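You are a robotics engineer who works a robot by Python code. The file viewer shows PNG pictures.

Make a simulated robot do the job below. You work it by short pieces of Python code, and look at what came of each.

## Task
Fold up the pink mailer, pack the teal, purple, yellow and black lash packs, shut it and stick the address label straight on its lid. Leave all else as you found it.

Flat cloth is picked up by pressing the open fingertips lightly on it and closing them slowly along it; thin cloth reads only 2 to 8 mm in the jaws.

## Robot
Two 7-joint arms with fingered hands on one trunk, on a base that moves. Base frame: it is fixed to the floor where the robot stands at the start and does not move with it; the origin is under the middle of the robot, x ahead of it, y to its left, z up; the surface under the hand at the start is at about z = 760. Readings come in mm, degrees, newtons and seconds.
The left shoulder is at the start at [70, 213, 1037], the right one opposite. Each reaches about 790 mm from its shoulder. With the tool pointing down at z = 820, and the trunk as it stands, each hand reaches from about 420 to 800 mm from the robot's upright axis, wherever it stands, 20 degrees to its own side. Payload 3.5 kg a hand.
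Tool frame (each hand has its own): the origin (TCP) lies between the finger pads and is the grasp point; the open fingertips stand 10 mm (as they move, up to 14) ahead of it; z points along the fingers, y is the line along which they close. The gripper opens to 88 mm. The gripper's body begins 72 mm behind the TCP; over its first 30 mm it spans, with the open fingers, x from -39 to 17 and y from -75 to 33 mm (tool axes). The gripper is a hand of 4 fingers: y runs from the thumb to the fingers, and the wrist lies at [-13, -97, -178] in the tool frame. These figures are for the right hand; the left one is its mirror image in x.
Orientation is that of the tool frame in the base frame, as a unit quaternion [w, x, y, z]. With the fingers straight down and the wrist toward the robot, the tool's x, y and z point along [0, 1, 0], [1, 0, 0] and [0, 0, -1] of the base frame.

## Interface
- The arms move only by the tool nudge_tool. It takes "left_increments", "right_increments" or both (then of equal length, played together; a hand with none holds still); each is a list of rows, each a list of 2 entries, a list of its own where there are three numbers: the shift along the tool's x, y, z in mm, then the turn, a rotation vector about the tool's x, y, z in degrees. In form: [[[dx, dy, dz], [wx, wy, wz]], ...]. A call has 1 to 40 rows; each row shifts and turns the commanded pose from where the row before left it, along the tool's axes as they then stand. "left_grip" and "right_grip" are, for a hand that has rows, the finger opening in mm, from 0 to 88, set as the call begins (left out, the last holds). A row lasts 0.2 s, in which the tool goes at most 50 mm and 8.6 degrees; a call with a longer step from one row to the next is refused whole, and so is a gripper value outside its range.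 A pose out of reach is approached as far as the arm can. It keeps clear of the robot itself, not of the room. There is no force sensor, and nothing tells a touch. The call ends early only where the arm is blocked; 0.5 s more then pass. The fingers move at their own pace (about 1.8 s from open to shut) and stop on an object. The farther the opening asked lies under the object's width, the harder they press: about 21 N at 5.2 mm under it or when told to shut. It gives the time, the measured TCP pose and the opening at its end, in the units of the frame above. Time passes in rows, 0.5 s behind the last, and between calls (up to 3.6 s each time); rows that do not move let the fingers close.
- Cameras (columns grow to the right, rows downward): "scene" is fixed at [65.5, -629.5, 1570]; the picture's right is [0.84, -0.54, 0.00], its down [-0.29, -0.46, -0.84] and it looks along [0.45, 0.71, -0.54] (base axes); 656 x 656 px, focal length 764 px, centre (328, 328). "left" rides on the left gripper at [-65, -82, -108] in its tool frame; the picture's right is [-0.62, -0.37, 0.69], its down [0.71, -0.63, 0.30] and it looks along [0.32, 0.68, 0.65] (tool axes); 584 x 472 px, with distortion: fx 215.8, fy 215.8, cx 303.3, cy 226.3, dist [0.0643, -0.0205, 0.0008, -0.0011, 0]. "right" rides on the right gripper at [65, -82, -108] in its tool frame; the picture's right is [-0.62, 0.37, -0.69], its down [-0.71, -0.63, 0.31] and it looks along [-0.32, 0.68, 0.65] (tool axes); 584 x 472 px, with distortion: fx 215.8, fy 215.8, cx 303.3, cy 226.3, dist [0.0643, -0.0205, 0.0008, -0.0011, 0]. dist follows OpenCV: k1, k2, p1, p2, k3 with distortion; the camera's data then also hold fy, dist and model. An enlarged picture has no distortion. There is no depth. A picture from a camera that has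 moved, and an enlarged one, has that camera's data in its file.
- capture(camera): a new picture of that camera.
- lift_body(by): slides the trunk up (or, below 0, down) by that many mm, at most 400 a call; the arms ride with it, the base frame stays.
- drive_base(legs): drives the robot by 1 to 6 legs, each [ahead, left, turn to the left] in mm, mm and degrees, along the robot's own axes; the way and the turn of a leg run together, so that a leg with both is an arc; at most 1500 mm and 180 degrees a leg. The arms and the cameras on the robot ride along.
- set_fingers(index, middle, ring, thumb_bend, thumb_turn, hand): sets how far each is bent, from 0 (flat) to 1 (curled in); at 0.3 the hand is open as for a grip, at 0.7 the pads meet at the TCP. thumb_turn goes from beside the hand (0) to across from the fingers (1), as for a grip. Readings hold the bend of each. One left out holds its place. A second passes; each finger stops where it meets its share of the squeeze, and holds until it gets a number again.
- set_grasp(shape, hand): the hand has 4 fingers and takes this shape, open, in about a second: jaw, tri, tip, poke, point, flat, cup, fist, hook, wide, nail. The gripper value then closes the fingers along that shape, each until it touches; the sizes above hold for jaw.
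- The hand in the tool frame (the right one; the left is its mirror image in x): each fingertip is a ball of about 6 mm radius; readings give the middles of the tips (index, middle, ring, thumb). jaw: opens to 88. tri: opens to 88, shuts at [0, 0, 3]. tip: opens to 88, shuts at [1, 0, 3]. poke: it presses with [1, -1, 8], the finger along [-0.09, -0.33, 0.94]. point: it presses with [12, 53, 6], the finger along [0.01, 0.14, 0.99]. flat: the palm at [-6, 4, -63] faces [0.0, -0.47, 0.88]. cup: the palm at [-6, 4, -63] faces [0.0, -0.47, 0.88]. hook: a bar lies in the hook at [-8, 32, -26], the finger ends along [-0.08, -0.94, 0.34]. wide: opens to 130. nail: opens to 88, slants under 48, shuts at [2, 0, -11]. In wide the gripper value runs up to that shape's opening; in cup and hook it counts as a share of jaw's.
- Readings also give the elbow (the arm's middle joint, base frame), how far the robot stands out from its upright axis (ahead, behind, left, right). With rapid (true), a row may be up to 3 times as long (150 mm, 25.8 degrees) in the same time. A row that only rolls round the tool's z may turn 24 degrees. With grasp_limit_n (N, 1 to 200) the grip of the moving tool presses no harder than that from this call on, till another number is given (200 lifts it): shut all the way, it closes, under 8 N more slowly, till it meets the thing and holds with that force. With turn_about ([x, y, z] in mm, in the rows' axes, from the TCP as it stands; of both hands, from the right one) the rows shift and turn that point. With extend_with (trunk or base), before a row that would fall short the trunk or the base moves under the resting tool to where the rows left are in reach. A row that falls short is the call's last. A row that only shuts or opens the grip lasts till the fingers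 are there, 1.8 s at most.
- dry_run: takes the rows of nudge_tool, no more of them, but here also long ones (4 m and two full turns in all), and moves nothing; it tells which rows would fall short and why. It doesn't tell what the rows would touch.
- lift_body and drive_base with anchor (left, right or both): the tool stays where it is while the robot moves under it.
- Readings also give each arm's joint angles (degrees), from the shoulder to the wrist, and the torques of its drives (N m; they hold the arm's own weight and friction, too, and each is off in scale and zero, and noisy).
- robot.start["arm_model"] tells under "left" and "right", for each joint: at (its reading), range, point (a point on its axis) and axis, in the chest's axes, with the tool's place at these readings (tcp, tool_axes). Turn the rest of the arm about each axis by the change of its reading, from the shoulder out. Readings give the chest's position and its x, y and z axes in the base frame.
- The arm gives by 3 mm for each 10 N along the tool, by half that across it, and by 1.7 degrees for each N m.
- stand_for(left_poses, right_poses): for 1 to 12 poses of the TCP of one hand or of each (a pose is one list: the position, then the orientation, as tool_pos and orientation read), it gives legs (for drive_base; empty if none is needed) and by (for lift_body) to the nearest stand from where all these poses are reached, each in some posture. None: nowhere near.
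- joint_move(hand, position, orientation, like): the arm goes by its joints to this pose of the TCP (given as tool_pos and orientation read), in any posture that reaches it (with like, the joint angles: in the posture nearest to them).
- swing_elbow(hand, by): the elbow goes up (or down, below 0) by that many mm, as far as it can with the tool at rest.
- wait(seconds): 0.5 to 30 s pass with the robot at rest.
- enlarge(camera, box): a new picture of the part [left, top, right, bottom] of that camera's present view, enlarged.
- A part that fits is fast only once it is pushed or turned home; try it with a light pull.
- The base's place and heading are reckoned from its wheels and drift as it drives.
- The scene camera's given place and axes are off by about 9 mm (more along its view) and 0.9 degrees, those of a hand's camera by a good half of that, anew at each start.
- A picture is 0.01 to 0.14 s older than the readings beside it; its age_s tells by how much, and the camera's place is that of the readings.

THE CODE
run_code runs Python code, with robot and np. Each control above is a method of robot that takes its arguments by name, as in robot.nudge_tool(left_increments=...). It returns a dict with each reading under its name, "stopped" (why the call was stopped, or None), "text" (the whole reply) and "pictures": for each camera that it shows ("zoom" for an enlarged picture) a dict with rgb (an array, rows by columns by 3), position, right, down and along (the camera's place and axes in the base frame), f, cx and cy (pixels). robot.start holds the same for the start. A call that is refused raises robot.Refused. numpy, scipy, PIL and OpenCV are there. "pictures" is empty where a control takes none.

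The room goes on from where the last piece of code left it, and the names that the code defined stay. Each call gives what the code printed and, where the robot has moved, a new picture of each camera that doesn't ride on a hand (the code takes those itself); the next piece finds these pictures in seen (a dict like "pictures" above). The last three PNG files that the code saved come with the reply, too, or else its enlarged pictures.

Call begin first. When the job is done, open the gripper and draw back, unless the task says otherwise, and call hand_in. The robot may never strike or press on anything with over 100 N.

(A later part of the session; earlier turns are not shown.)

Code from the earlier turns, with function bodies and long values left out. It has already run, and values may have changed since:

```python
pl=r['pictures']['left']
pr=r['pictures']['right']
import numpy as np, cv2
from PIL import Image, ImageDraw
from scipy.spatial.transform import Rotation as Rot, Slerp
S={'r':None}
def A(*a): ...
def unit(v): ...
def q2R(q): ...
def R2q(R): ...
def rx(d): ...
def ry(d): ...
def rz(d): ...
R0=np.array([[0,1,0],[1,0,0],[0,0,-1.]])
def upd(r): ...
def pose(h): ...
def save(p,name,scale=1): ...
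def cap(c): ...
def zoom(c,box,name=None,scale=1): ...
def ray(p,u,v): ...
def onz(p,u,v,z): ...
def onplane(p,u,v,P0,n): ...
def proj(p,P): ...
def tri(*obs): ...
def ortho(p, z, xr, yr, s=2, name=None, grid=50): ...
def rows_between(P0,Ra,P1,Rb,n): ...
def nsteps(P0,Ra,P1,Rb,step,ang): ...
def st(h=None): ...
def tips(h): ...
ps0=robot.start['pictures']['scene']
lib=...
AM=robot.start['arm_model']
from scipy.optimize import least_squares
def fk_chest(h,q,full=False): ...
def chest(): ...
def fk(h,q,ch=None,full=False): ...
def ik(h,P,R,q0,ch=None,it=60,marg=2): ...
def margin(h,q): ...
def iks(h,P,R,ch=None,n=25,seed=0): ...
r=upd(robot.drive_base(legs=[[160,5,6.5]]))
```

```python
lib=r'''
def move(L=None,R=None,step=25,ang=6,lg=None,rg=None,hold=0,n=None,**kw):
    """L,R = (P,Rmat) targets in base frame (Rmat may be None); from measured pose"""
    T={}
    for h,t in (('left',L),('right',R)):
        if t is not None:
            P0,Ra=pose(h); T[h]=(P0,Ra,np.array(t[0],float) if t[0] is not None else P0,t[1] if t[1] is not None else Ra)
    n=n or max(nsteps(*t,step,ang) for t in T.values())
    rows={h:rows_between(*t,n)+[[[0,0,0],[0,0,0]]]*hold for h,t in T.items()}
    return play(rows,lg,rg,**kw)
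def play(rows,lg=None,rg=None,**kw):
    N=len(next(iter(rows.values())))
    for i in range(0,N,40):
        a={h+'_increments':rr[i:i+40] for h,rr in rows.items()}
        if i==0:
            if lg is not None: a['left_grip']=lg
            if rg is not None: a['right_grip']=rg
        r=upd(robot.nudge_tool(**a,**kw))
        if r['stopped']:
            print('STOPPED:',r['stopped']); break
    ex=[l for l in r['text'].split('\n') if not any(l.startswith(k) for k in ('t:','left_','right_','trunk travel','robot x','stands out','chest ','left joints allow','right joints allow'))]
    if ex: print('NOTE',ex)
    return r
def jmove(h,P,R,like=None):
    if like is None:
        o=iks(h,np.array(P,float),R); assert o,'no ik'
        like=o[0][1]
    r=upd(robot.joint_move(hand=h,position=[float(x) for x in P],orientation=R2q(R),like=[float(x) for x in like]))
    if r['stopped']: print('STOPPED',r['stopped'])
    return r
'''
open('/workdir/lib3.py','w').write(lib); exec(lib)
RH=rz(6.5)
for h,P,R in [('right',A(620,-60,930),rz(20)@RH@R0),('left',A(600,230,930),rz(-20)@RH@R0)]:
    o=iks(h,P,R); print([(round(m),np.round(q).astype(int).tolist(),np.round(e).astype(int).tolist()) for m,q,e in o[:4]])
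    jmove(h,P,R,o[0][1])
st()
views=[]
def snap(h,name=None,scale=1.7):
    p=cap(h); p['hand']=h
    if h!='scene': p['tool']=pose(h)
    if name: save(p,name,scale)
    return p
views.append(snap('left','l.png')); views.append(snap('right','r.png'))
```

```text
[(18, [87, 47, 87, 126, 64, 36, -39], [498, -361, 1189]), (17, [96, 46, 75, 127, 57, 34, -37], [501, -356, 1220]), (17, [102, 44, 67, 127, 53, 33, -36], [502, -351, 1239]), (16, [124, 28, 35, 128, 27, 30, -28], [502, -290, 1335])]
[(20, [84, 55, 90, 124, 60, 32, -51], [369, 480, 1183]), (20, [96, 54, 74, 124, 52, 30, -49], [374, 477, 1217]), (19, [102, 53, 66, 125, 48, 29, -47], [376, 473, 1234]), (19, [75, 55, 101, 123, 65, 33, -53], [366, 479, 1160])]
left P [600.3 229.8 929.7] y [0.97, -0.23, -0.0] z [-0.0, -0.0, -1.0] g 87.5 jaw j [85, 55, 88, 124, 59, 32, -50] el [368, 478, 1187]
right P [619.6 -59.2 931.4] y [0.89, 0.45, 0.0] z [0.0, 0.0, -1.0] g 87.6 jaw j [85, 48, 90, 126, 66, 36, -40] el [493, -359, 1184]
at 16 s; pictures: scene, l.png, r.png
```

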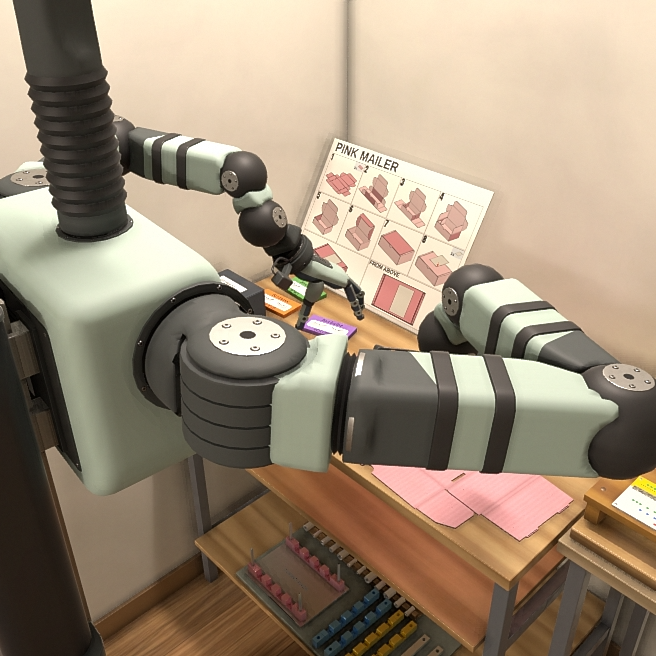

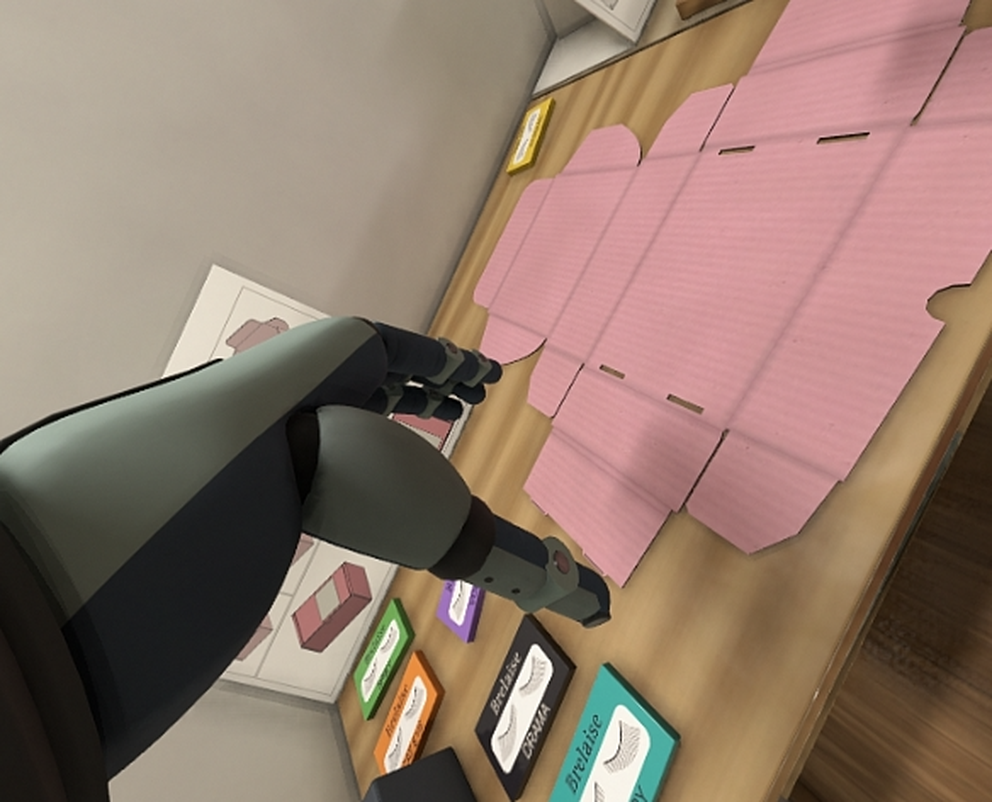

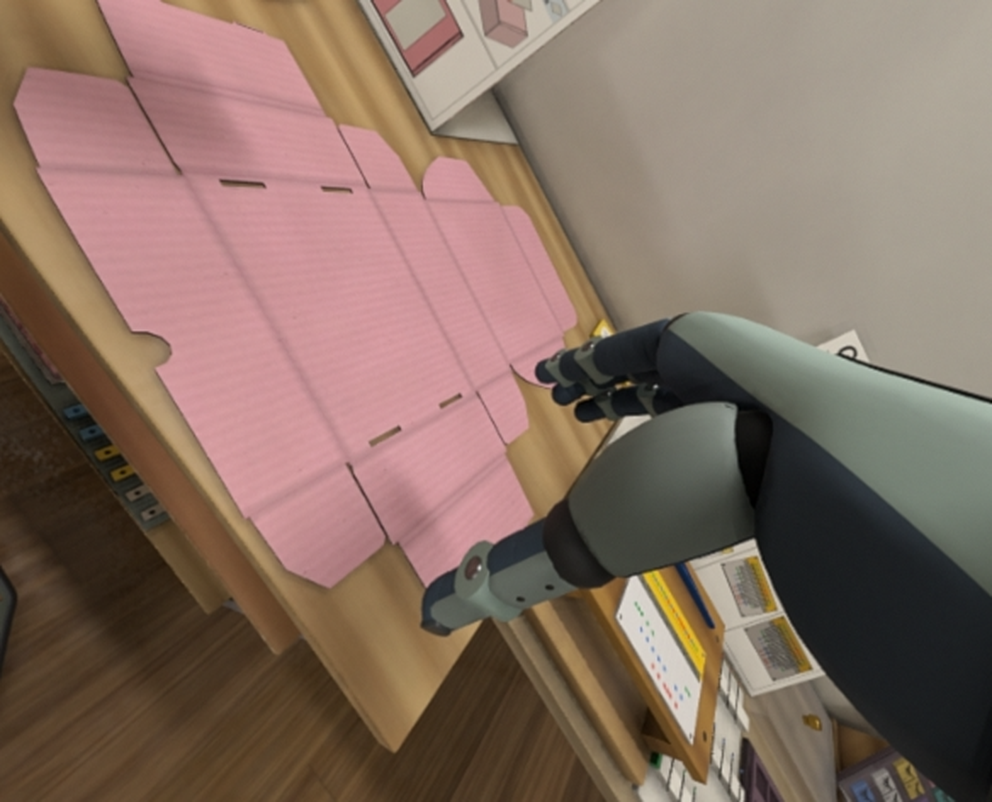

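```python
C0=A(692,72,760)
def Wp(u,v,w): return C0+RH@A(u,v,w)
def ori(yaw=0,pitch=0,roll=0):
    # yaw: heading of tool y (hand direction) to the left; pitch>0: fingers point forward(up); roll about hand direction
    return RH@rz(yaw)@ry(-pitch)@rx(roll)@R0
seq=[(-20,130,140,55,0,0),(60,130,200,35,-20,0),(-40,170,110,80,-10,0),(-90,130,200,0,0,0),(100,130,170,60,-15,0),(0,150,240,40,10,0),(-20,120,90,30,-15,0)]
for u,v,w,yaw,pi,ro in seq:
    move(L=(Wp(u,v,w),ori(-yaw,pi,-ro)),R=(Wp(u,-v,w),ori(yaw,pi,ro)),step=35,ang=8,hold=2); st()
    views.append(snap('left')); views.append(snap('right'))
def sheet(ps,name,cols=4,s=0.7):
    w,h=int(584*s),int(472*s); rows=(len(ps)+cols-1)//cols; I=Image.new('RGB',(cols*w,rows*h))
    for i,p in enumerate(ps): I.paste(Image.fromarray(p['rgb'].astype(np.uint8)).resize((w,h),Image.LANCZOS),((i%cols)*w,(i//cols)*h))
    I.save(name)
sheet(views,'s.png')
```

```text
left P [657.6 198.  902.3] y [0.66, -0.75, 0.0] z [0.0, -0.0, -1.0] g 87.5 jaw j [83, 47, 86, 100, 45, 3, -96] el [400, 456, 1170]
right P [686.7 -60.7 898.5] y [0.48, 0.88, 0.0] z [0.0, 0.0, -1.0] g 87.6 jaw j [82, 48, 87, 100, 45, 3, -98] el [487, -364, 1167]
left P [735.9 207.5 960.8] y [0.83, -0.45, -0.34] z [-0.3, 0.17, -0.94] g 87.9 jaw j [98, 18, 80, 58, 70, -8, -82] el [484, 326, 1234]
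right P [767.5 -50.1 959.1] y [0.7, 0.62, -0.35] z [-0.26, -0.23, -0.94] g 87.6 jaw j [98, 17, 80, 55, 71, -9, -85] el [549, -217, 1233]
left P [634.7 237.7 865.5] y [0.28, -0.94, -0.18] z [-0.05, 0.17, -0.98] g 87.9 jaw j [90, 42, 74, 89, 50, -14, -120] el [422, 436, 1188]
right P [ 672.2 -100.5  867.4] y [0.06, 0.98, -0.17] z [-0.01, -0.17, -0.99] g 87.6 jaw j [89, 43, 75, 89, 51, -14, -121] el [510, -343, 1189]
left P [585.4 190.9 962.5] y [0.99, 0.12, -0.01] z [-0.01, -0.0, -1.0] g 87.9 jaw j [105, 34, 74, 130, 80, 32, 6] el [443, 404, 1265]
right P [617.3 -67.8 962.1] y [0.99, 0.11, -0.0] z [-0.0, -0.0, -1.0] g 87.6 jaw j [104, 35, 75, 130, 80, 33, 4] el [520, -307, 1261]
left P [779.  211.6 930.5] y [0.58, -0.78, -0.25] z [-0.15, 0.21, -0.97] g 87.9 jaw j [97, 8, 55, 40, 46, -38, -102] el [497, 286, 1228]
right P [803.7 -45.4 933.1] y [0.39, 0.89, -0.26] z [-0.1, -0.24, -0.97] g 87.6 jaw j [98, 10, 56, 42, 48, -37, -102] el [545, -184, 1232]
left P [676.8 219.4 997. ] y [0.82, -0.55, 0.17] z [0.14, -0.1, -0.99] g 87.9 jaw j [97, 55, 79, 110, 38, 9, -79] el [369, 482, 1228]
right P [713.6 -80.4 998.6] y [0.67, 0.72, 0.17] z [0.12, 0.12, -0.99] g 87.6 jaw j [96, 57, 80, 109, 38, 8, -81] el [466, -397, 1225]
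left P [654.9 190.9 850.3] y [0.89, -0.38, -0.26] z [-0.24, 0.1, -0.97] g 87.9 jaw j [89, 32, 72, 92, 52, 12, -62] el [454, 393, 1189]
right P [683.2 -46.2 848.9] y [0.78, 0.57, -0.26] z [-0.21, -0.15, -0.97] g 87.6 jaw j [88, 32, 73, 92, 52, 13, -63] el [534, -287, 1185]
at 34 s; pictures: scene, s.png
```

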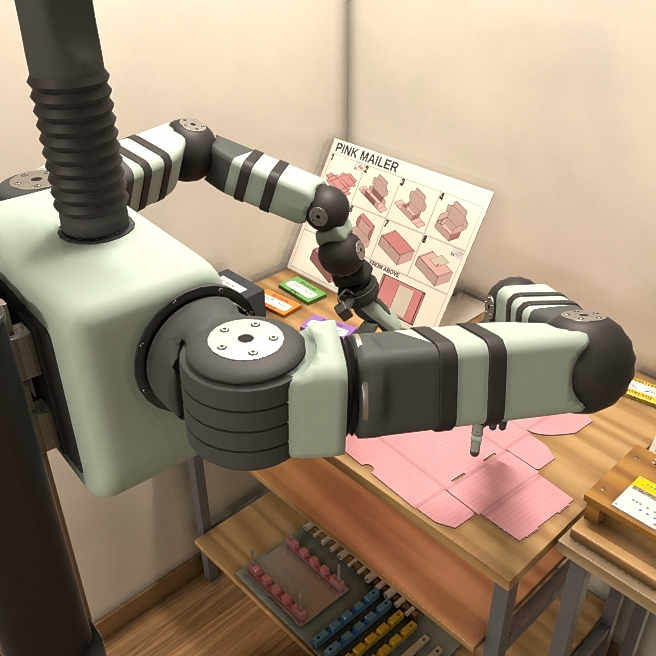

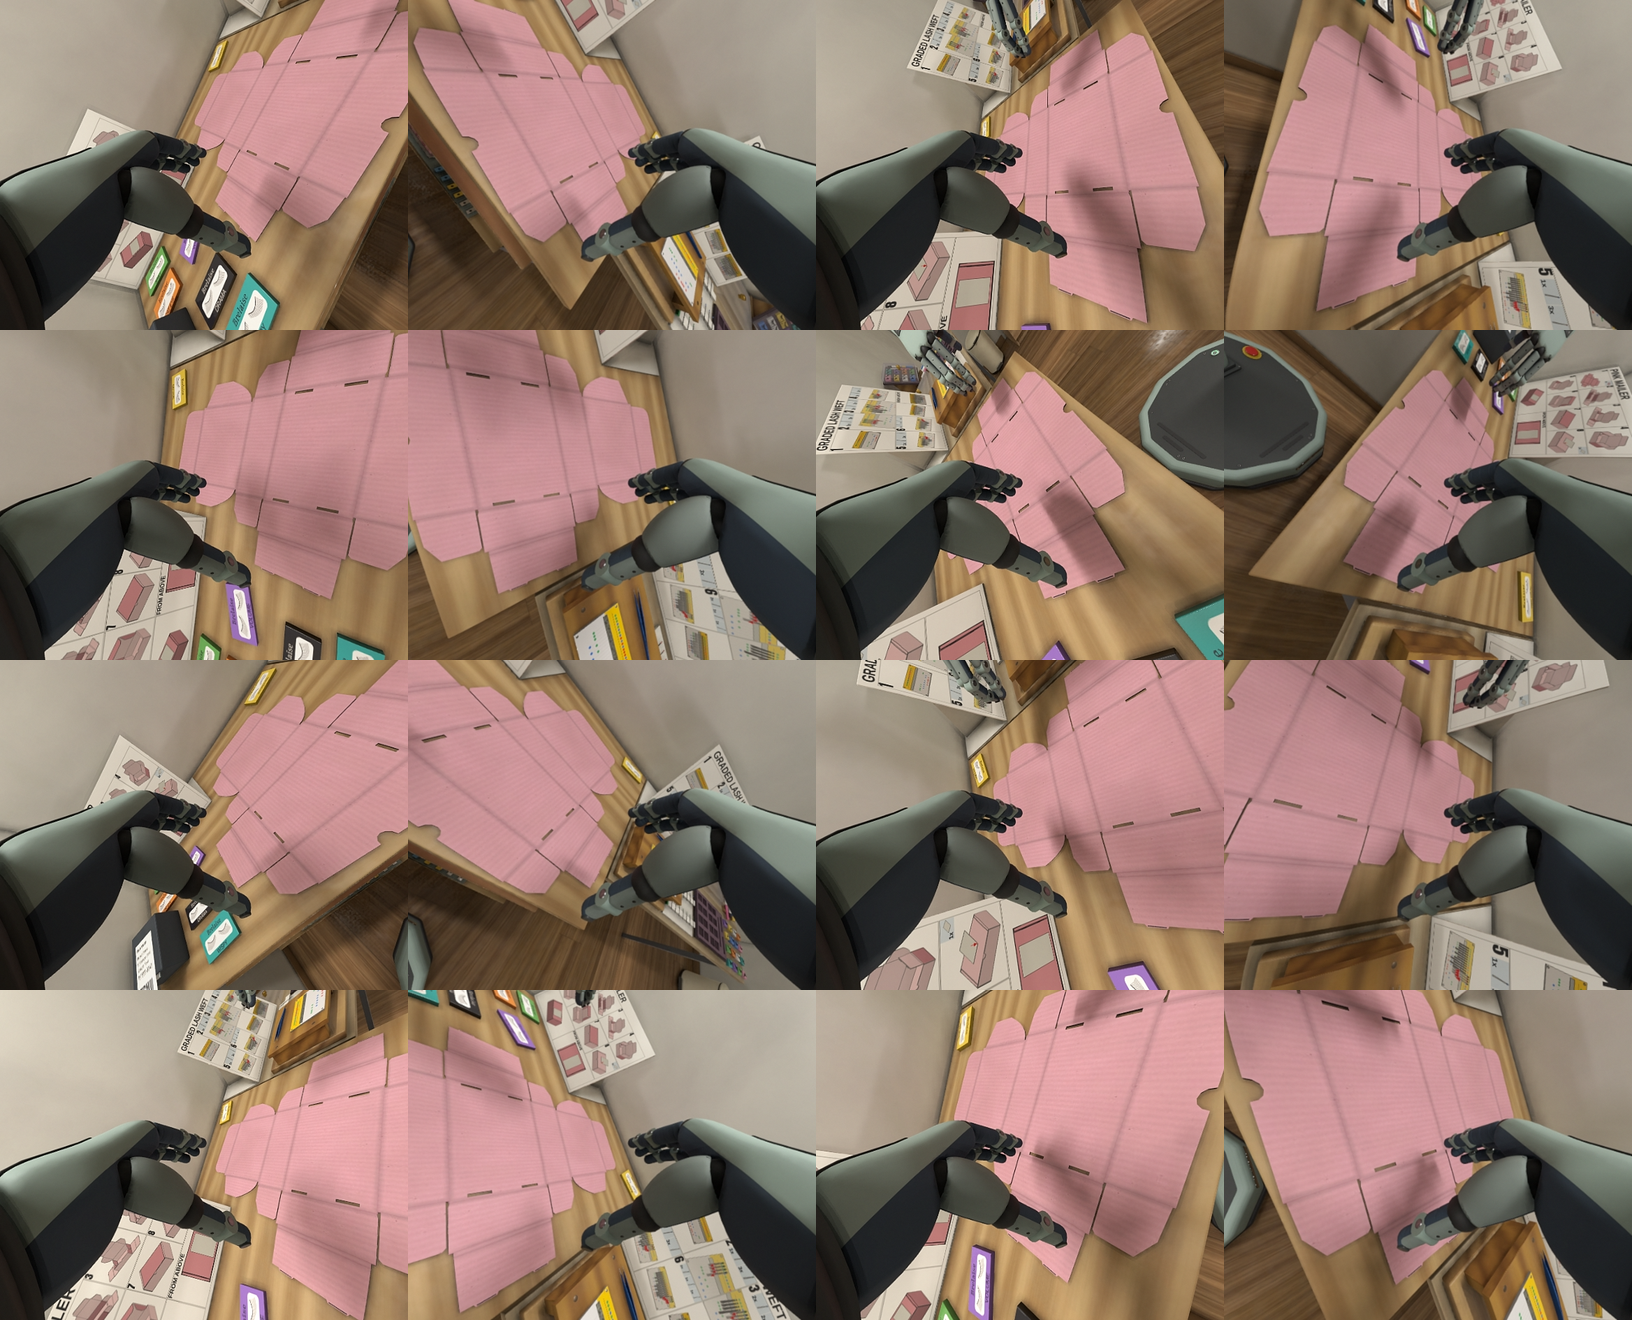

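```python
import pickle
pickle.dump(views,open('/workdir/views0.pkl','wb'))
def orthoW(p,w,ur,vr,s=2,name=None,grid=20,lab=True,F=None):
    Cc,Rr=F or (C0,RH)
    us=np.arange(ur[1],ur[0],-1/s); vs=np.arange(vr[1],vr[0],-1/s)
    U,V=np.meshgrid(us,vs,indexing='ij'); X=np.stack([U,V,np.full_like(U,w)],-1)@Rr.T+Cc
    uv=proj(p,X).astype(np.float32)
    im=cv2.remap(np.asarray(p['rgb']).astype(np.uint8),uv[...,0],uv[...,1],cv2.INTER_CUBIC)
    I=Image.fromarray(im)
    if grid:
        D=ImageDraw.Draw(I,'RGBA')
        for x in range(int(np.ceil(ur[0]/grid)*grid),int(ur[1])+1,grid):
            D.line([(0,(ur[1]-x)*s),(I.width,(ur[1]-x)*s)],fill=(0,0,255,45)); D.text((2,(ur[1]-x)*s),str(x),fill=(0,0,255,255))
        for y in range(int(np.ceil(vr[0]/grid)*grid),int(vr[1])+1,grid):
            D.line([((vr[1]-y)*s,0),((vr[1]-y)*s,I.height)],fill=(0,0,255,45)); D.text(((vr[1]-y)*s+2,2),str(y),fill=(0,0,255,255))
    if name: I.save(name)
    return I
orthoW(views[12],2,(-190,370),(-300,300),s=2,name='o1.png')
orthoW(views[13],2,(-190,370),(-300,300),s=2,name='o2.png')
```

```text
at 34 s; pictures: o1.png, o2.png
```

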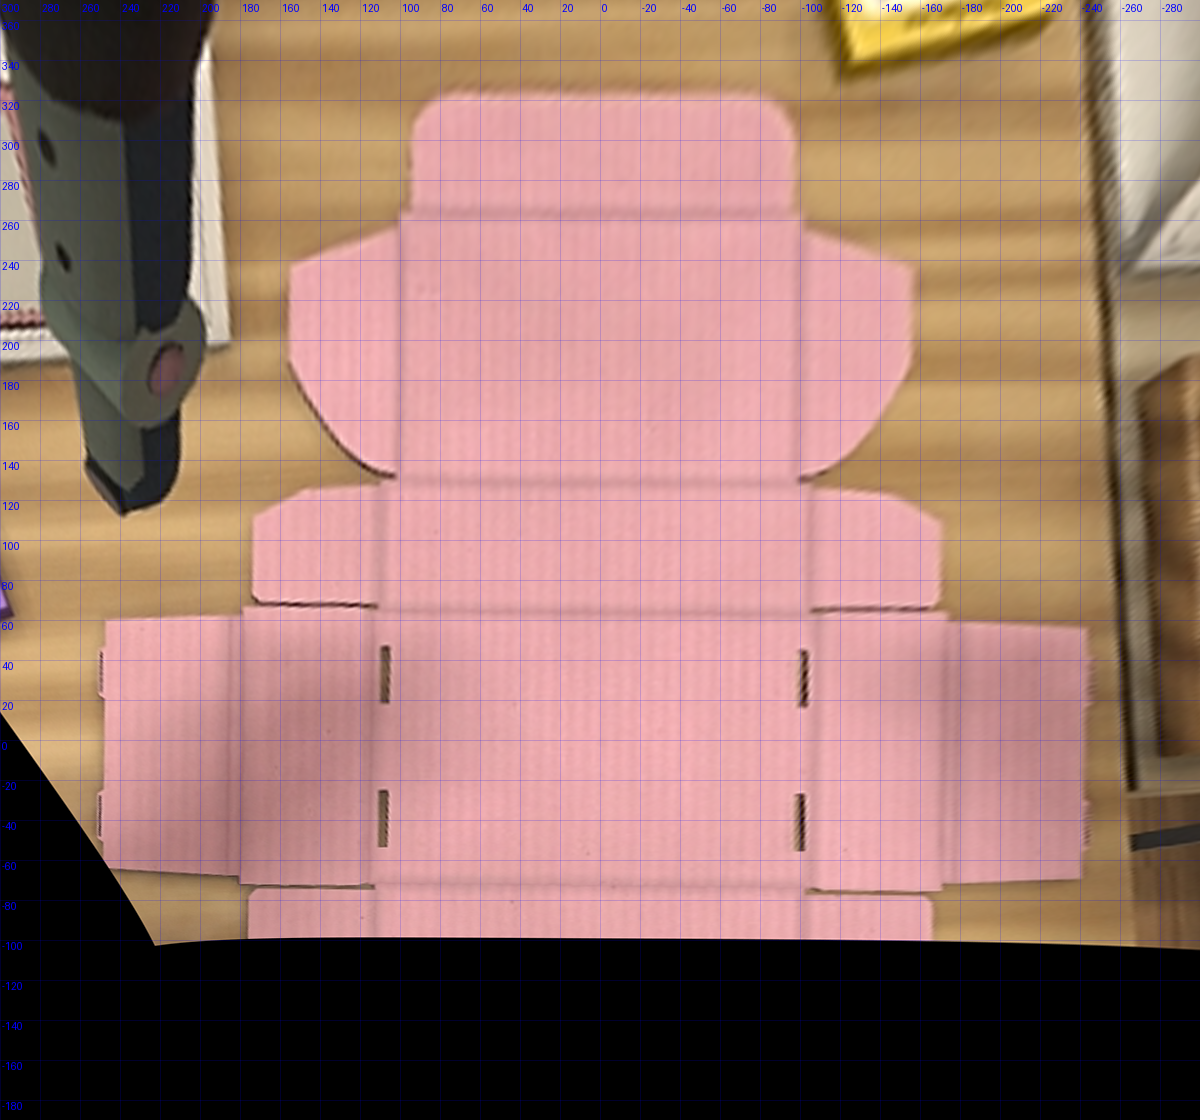

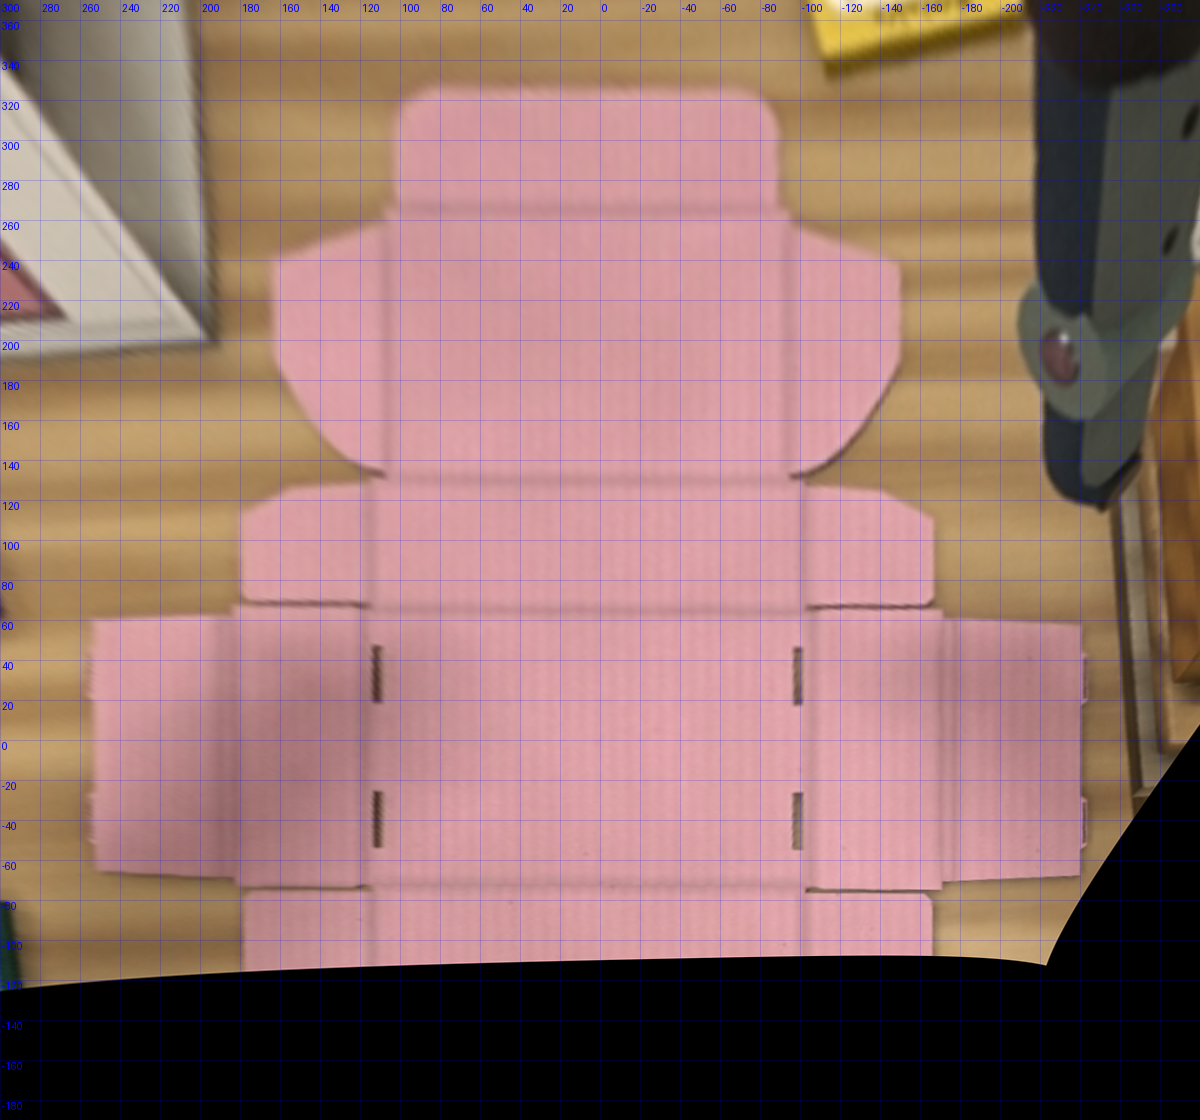

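```python
def pinkness(im):
    a=np.asarray(im).astype(np.float32)+8
    return (a[...,2]+a[...,0]*0.5-1.5*a[...,1])/(a.sum(-1))
feat=[(33,108),(-39,109),(31,-101),(-41,-100),(133,106),(131,-101),(238,156),(236,-157),(260,100),(260,-100),(66,176),(64,-171),(-72,178),(-74,-168),(60,247),(56,-243),(-64,247),(-69,-240),(112,174),(110,-170),(316,88),(316,-90),(-130,5),(-132,165),(-134,-155)]
def patch(p,u,v,h):
    return orthoW(p,2,(u-h,u+h),(v-h,v+h),s=2,grid=0)
def ok(im):
    a=np.asarray(im).astype(float); return (a.max(-1)<25).mean()<0.002 and ((a[...,0]-a[...,1])<4).mean()<0.02
obs=[]
for j,(u,v) in enumerate(feat):
    cands=[]
    for i,p in enumerate(views):
        if ok(patch(p,u,v,24)):
            X=Wp(u,v,2); uv=proj(p,np.array([X,X+A(1,0,0),X+A(0,1,0)])); res=np.linalg.svd(uv[1:]-uv[0])[1][-1]
            cands.append((res,i))
    if len(cands)<3: continue
    cands.sort(reverse=True); ref=cands[0][1]
    T=pinkness(patch(views[ref],u,v,18)); T=cv2.GaussianBlur(T,(0,0),1.5)
    for res,i in cands:
        if res<0.33: continue
        I=cv2.GaussianBlur(pinkness(patch(views[i],u,v,30)),(0,0),1.5); M=cv2.matchTemplate(I,T,cv2.TM_CCOEFF_NORMED)
        a,b=np.unravel_index(M.argmax(),M.shape)
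        if M.max()<0.8 or min(a,b)==0 or max(a,b)==M.shape[0]-1: continue
        da=0.5*(M[a-1,b]-M[a+1,b])/(M[a-1,b]-2*M[a,b]+M[a+1,b]); db=0.5*(M[a,b-1]-M[a,b+1])/(M[a,b-1]-2*M[a,b]+M[a,b+1])
        X=Wp(u-(a+da-24)/2,v-(b+db-24)/2,2); obs.append((i,j,proj(views[i],X)))
print(len(obs))
def corr(p,c):
    q=dict(p); M=np.array([p['right'],p['down'],p['along']]).T
    q['position']=np.array(p['position'])+M@c[:3]; M2=M@Rot.from_rotvec(np.radians(c[3:6])).as_matrix()
    q['right'],q['down'],q['along']=M2.T; return q
def resid(x):
    cs={'left':x[:6],'right':x[6:12]}; w=x[12]; F=x[13:].reshape(-1,2)
    vs=[corr(p,cs[p['hand']]) for p in views]
    r=[proj(vs[i],Wp(F[j,0],F[j,1],w))-uv for i,j,uv in obs]
    return np.r_[np.ravel(r),x[:3]/6,x[3:6]/0.8,x[6:9]/6,x[9:12]/0.8,(F-np.array(feat)).ravel()/200]
x0=np.r_[np.zeros(12),2,np.ravel(feat)]
sol=least_squares(resid,x0,loss='soft_l1',f_scale=0.7)
print(np.round(sol.x[:13],2).tolist(), np.sqrt(np.mean(resid(x0)[:2*len(obs)]**2)), np.sqrt(np.mean(sol.fun[:2*len(obs)]**2)))
rr=sol.fun[:2*len(obs)].reshape(-1,2)
for i in range(len(views)):
    k=[n for n,o in enumerate(obs) if o[0]==i]; print(i,len(k),rr[k].mean(0),rr[k].std(0))
CAL={'left':sol.x[:6],'right':sol.x[6:12]}
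```

```text
174
[0.54, -1.25, 7.62, -0.4, 0.58, -0.12, -4.88, -2.03, 9.76, -0.32, -0.37, 0.07, 3.11] 2.6184452132716034 0.49091472940315894
0 13 [0.4 0.8] [0.2 0.5]
1 14 [-0.4  0.6] [0.3 0.3]
2 9 [ 0.3 -0.4] [0.3 0.4]
3 8 [-0.1 -0.4] [0.2 0.4]
4 15 [-0.1 -0.4] [0.2 0.3]
5 15 [0. 0.] [0.2 0.2]
6 7 [-0.3 -0.1] [0.4 0.3]
7 5 [ 0.6 -0.5] [0.4 0.3]
8 12 [ 0.5 -0.6] [0.3 0.2]
9 12 [-0.  -0.1] [0.3 0.3]
10 15 [0.1 0.2] [0.3 0.3]
11 9 [-0. -0.] [0.4 0.2]
12 13 [-0.4  0.2] [0.3 0.3]
13 12 [ 0.4 -0.1] [0.2 0.3]
14 9 [-0.7  0.3] [0.5 0.3]
15 6 [-0.5  0.2] [0.6 0.4]
at 34 s; pictures: none, as the robot has not moved
```

```python
lib=r'''
def corr(p,c):
    q=dict(p); M=np.array([p['right'],p['down'],p['along']]).T
    q['position']=np.array(p['position'])+M@c[:3]; M2=M@Rot.from_rotvec(np.radians(c[3:6])).as_matrix()
    q['right'],q['down'],q['along']=M2.T; q['raw']=p; return q
def snap(h,name=None,scale=1.7,mark=False):
    p=cap(h); p['hand']=h
    if h!='scene': p['tool']=pose(h)
    p['tips']={k:tips(k) for k in ('left','right')}
    if h in CAL: p=corr(p,CAL[h])
    if name: show(p,name,scale,mark=mark)
    return p
def show(p,name,scale=1.7,mark=False,polys=(),pts=(),crop=None):
    im=Image.fromarray(np.asarray(p['rgb']).astype(np.uint8)); im=im.resize((int(im.width*scale),int(im.height*scale)),Image.LANCZOS); D=ImageDraw.Draw(im,'RGBA')
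    f=lambda X:(proj(p,X)+0.5)*scale
    if mark:
        for k in p['tips']:
            for X in p['tips'][k]:
                d=(X-p['position'])@p['along']
                if d>10:
                    u,v=f(X); rr=6*p['f']/d*scale; D.ellipse([u-rr,v-rr,u+rr,v+rr],outline=(0,255,0,255))
    for poly in polys:
        poly=np.array(poly); L=np.concatenate([np.linspace(poly[i],poly[i+1],8) for i in range(len(poly)-1)])
        if ((L-p['position'])@p['along']).min()>5: D.line([tuple(x) for x in f(L)],fill=(0,80,255,200),width=1)
    for X in pts:
        u,v=f(np.array(X)); D.ellipse([u-3,v-3,u+3,v+3],outline=(255,255,0,255))
    if crop: im=im.crop([int(c*scale) for c in crop])
    if name: im.save(name)
    return im
def zsnap(h,box,name=None,scale=1.5,mark=False):
    p=zoom(h,box); p['hand']=h; p['tips']={k:tips(k) for k in ('left','right')}
    if h in CAL: p=corr(p,CAL[h])
    if name: show(p,name,scale,mark=mark)
    return p
'''
open('/workdir/lib4.py','w').write(lib); exec(lib)
a=zsnap('left',[240,170,460,390],'z1.png',mark=True); b=zsnap('right',[130,170,350,390],'z2.png',mark=True)
print({k:v for k,v in a['raw'].items() if k not in('rgb','tips')}, a['rgb'].shape)
cv=[corr(p,CAL[p['hand']]) for p in views]
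ims=np.array([np.asarray(orthoW(p,3,(-190,370),(-300,300),s=2.2,grid=0)).astype(float) for p in cv])
bad=(ims[...,0]-ims[...,1])<8
ims[bad]=np.nan
med=np.nan_to_num(np.nanmedian(ims,0)).astype(np.uint8)
I=Image.fromarray(med); D=ImageDraw.Draw(I,'RGBA'); s=2.2
for x in range(-180,371,20): D.line([(0,(370-x)*s),(I.width,(370-x)*s)],fill=(0,0,255,35)); D.text((2,(370-x)*s),str(x),fill=(0,0,255,255))
for y in range(-300,301,20): D.line([((300-y)*s,0),((300-y)*s,I.height)],fill=(0,0,255,35)); D.text(((300-y)*s+2,2),str(y),fill=(0,0,255,255))
I.save('o1.png')
```

```text
{'position': array([581.4, 151.1, 976.1]), 'right': array([-0.7, -0.4, -0.6]), 'down': array([-0.3,  0.9, -0.1]), 'along': array([ 0.6,  0.1, -0.8]), 'f': 477.7, 'cx': 192.4, 'cy': 123.7, 'age_s': 0.032, 'hand': 'left'} (475, 584, 3)
code11:44: RuntimeWarning: All-NaN slice encountered
  med=np.nan_to_num(np.nanmedian(ims,0)).astype(np.uint8)
at 34 s; pictures: z1.png, z2.png, o1.png
```

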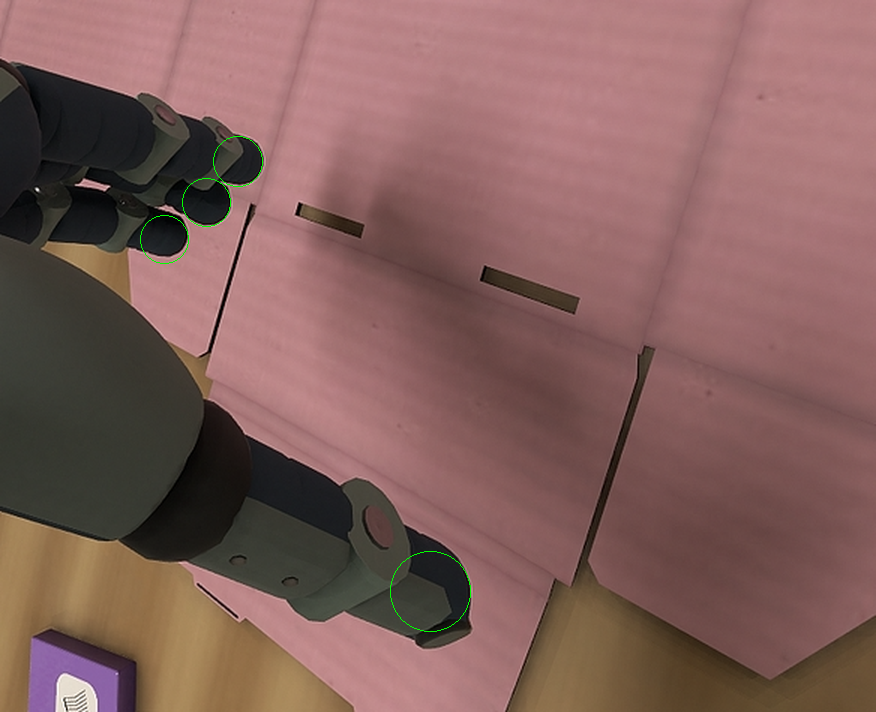

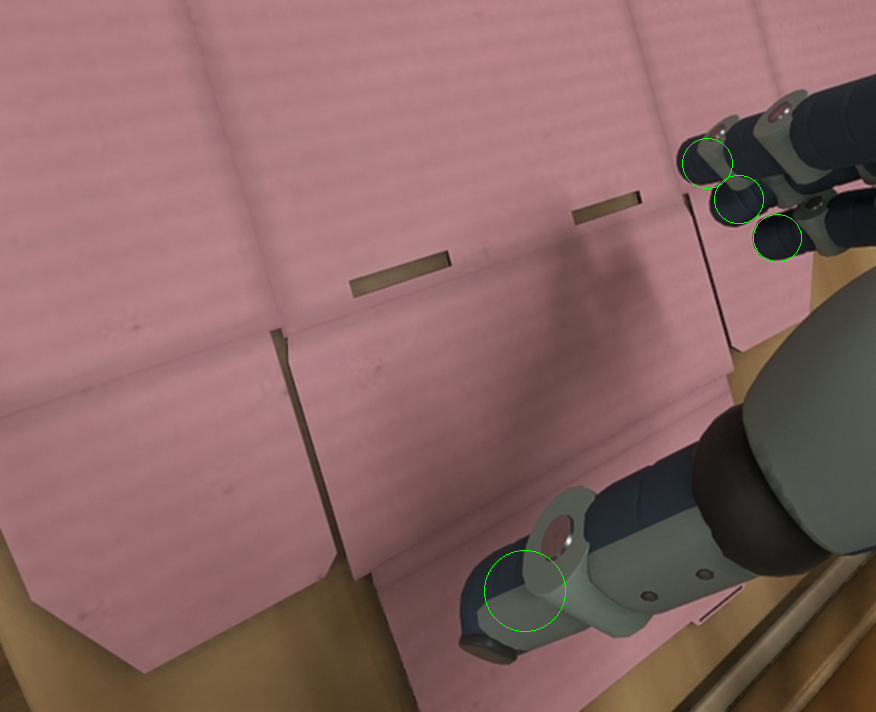

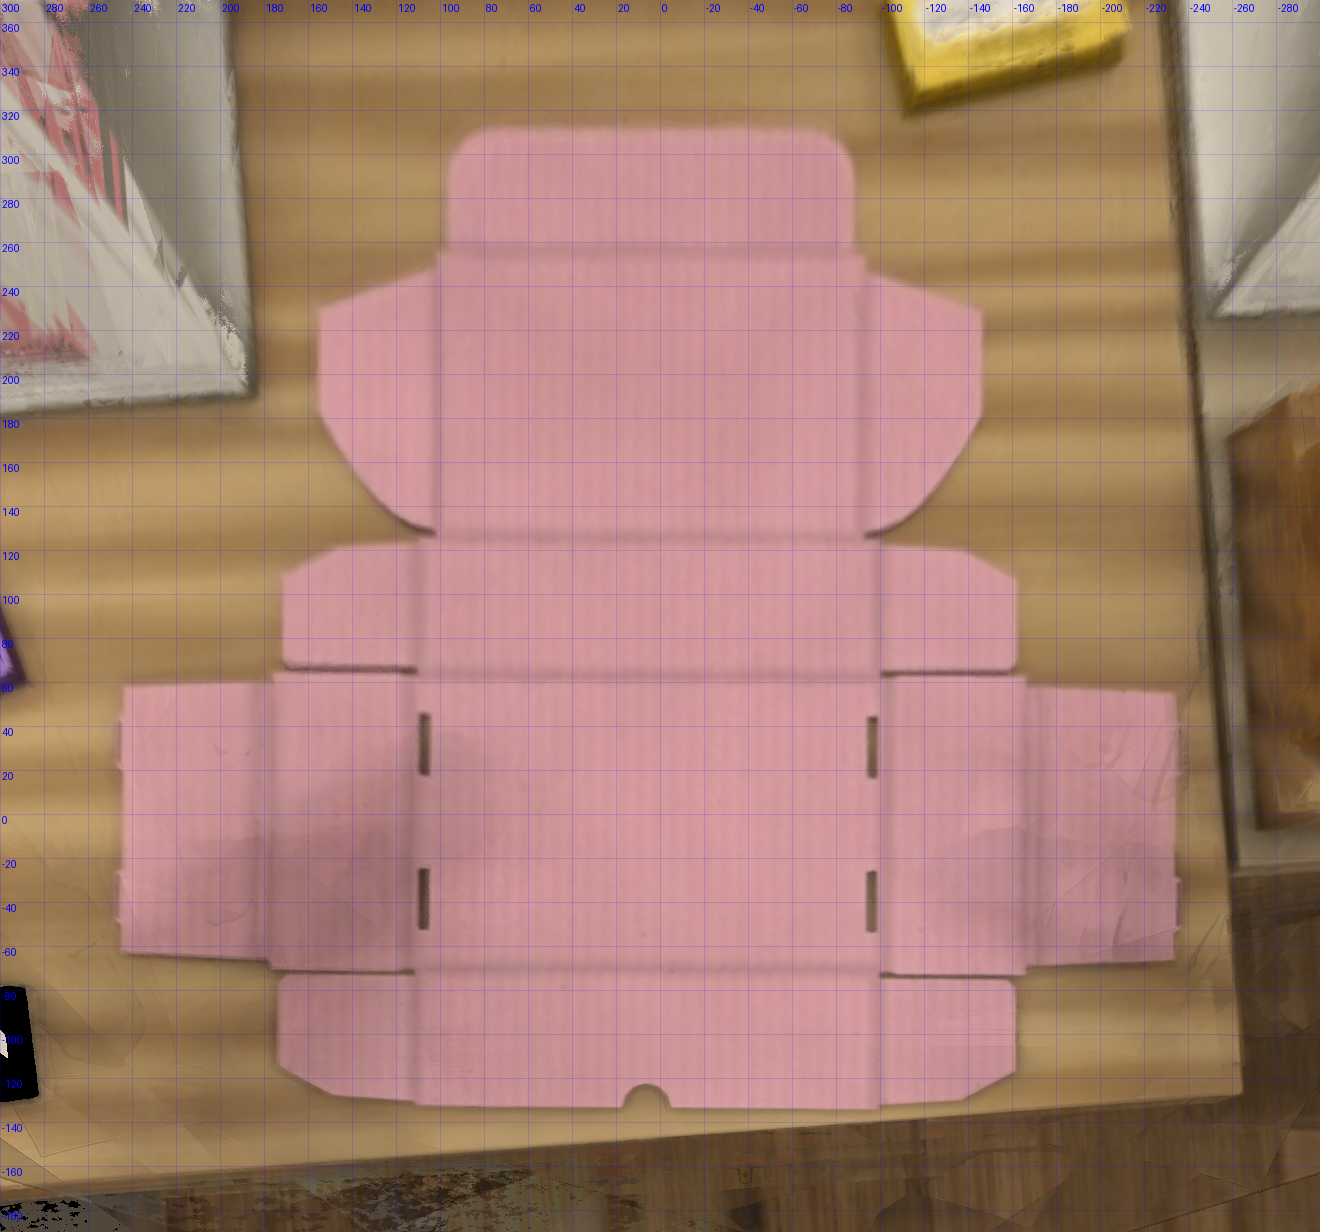

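```python
C0=Wp(-3.7,6.0,0); RH=rz(6.5-0.35)
move(L=(Wp(20,70,170),ori(0,0,0)),R=(Wp(0,-100,120),ori(80,20,0)),step=30,ang=8,hold=1); st()
def handpic(h,box=None):
    o='right' if h=='left' else 'left'
    p=snap(o); T=tips(h); P,R=pose(h); c=proj(p,P+R@A(0,0,-40))
    b=[c[0]-110,c[1]-90,c[0]+110,c[1]+90]
    dx=max(0,-b[0])-max(0,b[2]-584); dy=max(0,-b[1])-max(0,b[3]-472); b=[b[0]+dx,b[1]+dy,b[2]+dx,b[3]+dy]
    return zsnap(o,b)
ims=[]
def rec(lbl):
    r=S['r']; print(lbl,r['left_bend'],r['left_fingertips'],r['left_grip_width'])
    ims.append(show(handpic('left'),None,1,mark=True))
rec('jaw')
upd(robot.set_grasp(shape='nail',hand='left')); rec('nail open')
move(L=(None,None),lg=40,hold=6); rec('nail40')
move(L=(None,None),lg=10,hold=6); rec('nail10')
upd(robot.set_grasp(shape='poke',hand='left')); rec('poke')
upd(robot.set_grasp(shape='point',hand='left')); rec('point')
def sheet2(ims,name,cols=3):
    w=max(i.width for i in ims);h=max(i.height for i in ims); I=Image.new('RGB',(cols*w,((len(ims)+cols-1)//cols)*h))
    for i,im in enumerate(ims): I.paste(im,((i%cols)*w,(i//cols)*h))
    I.save(name)
sheet2(ims,'s.png'); snap('right','r.png',mark=True);
```

```text
left P [700.9 150.3 933.4] y [0.99, 0.11, -0.0] z [-0.0, -0.0, -1.0] g 87.9 jaw j [96, 23, 77, 97, 67, 30, -19] el [476, 353, 1225]
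right P [698.1 -20.5 879.7] y [0.06, 0.94, 0.34] z [0.02, 0.34, -0.94] g 87.6 jaw j [82, 43, 71, 82, 17, -31, -117] el [502, -343, 1156]
jaw [0.3, 0.3, 0.3, 0.3, 0.97] [[-5.2, 49.2, 1.5], [9.2, 50.0, 2.9], [23.5, 49.7, -0.1], [-0.2, -50.5, 0.7]] 87.9
nail open [0.3, 0.92, 0.93, 0.33, 0.97] [[-0.4, 49.2, 2.0], [6.5, -2.9, -38.7], [20.8, -5.8, -44.4], [-0.2, -50.5, 0.7]] 88.2
nail40 [0.59, 0.93, 0.95, 0.39, 1.0] [[-1.1, 26.0, -10.2], [7.7, -2.8, -40.4], [20.7, -6.0, -45.8], [0.0, -26.9, -12.8]] 41.0
nail10 [0.73, 0.93, 0.95, 0.5, 1.0] [[-3.4, 11.4, -11.4], [7.7, -2.8, -40.4], [20.7, -5.8, -46.8], [-2.4, -12.6, -12.5]] 10.6
poke [0.67, 0.9, 0.91, 1.0, 0.93] [[-0.7, 4.6, 3.6], [7.1, -3.4, -34.4], [20.6, -6.0, -40.7], [-9.4, 0.9, -30.3]] 0.1
point [0.28, 0.97, 0.96, 0.99, 0.6] [[-10.6, 50.9, 2.1], [7.6, -7.7, -43.7], [21.3, -8.8, -47.0], [-15.5, 27.5, -23.1]] 0.1
at 46 s; pictures: scene, s.png, r.png
```

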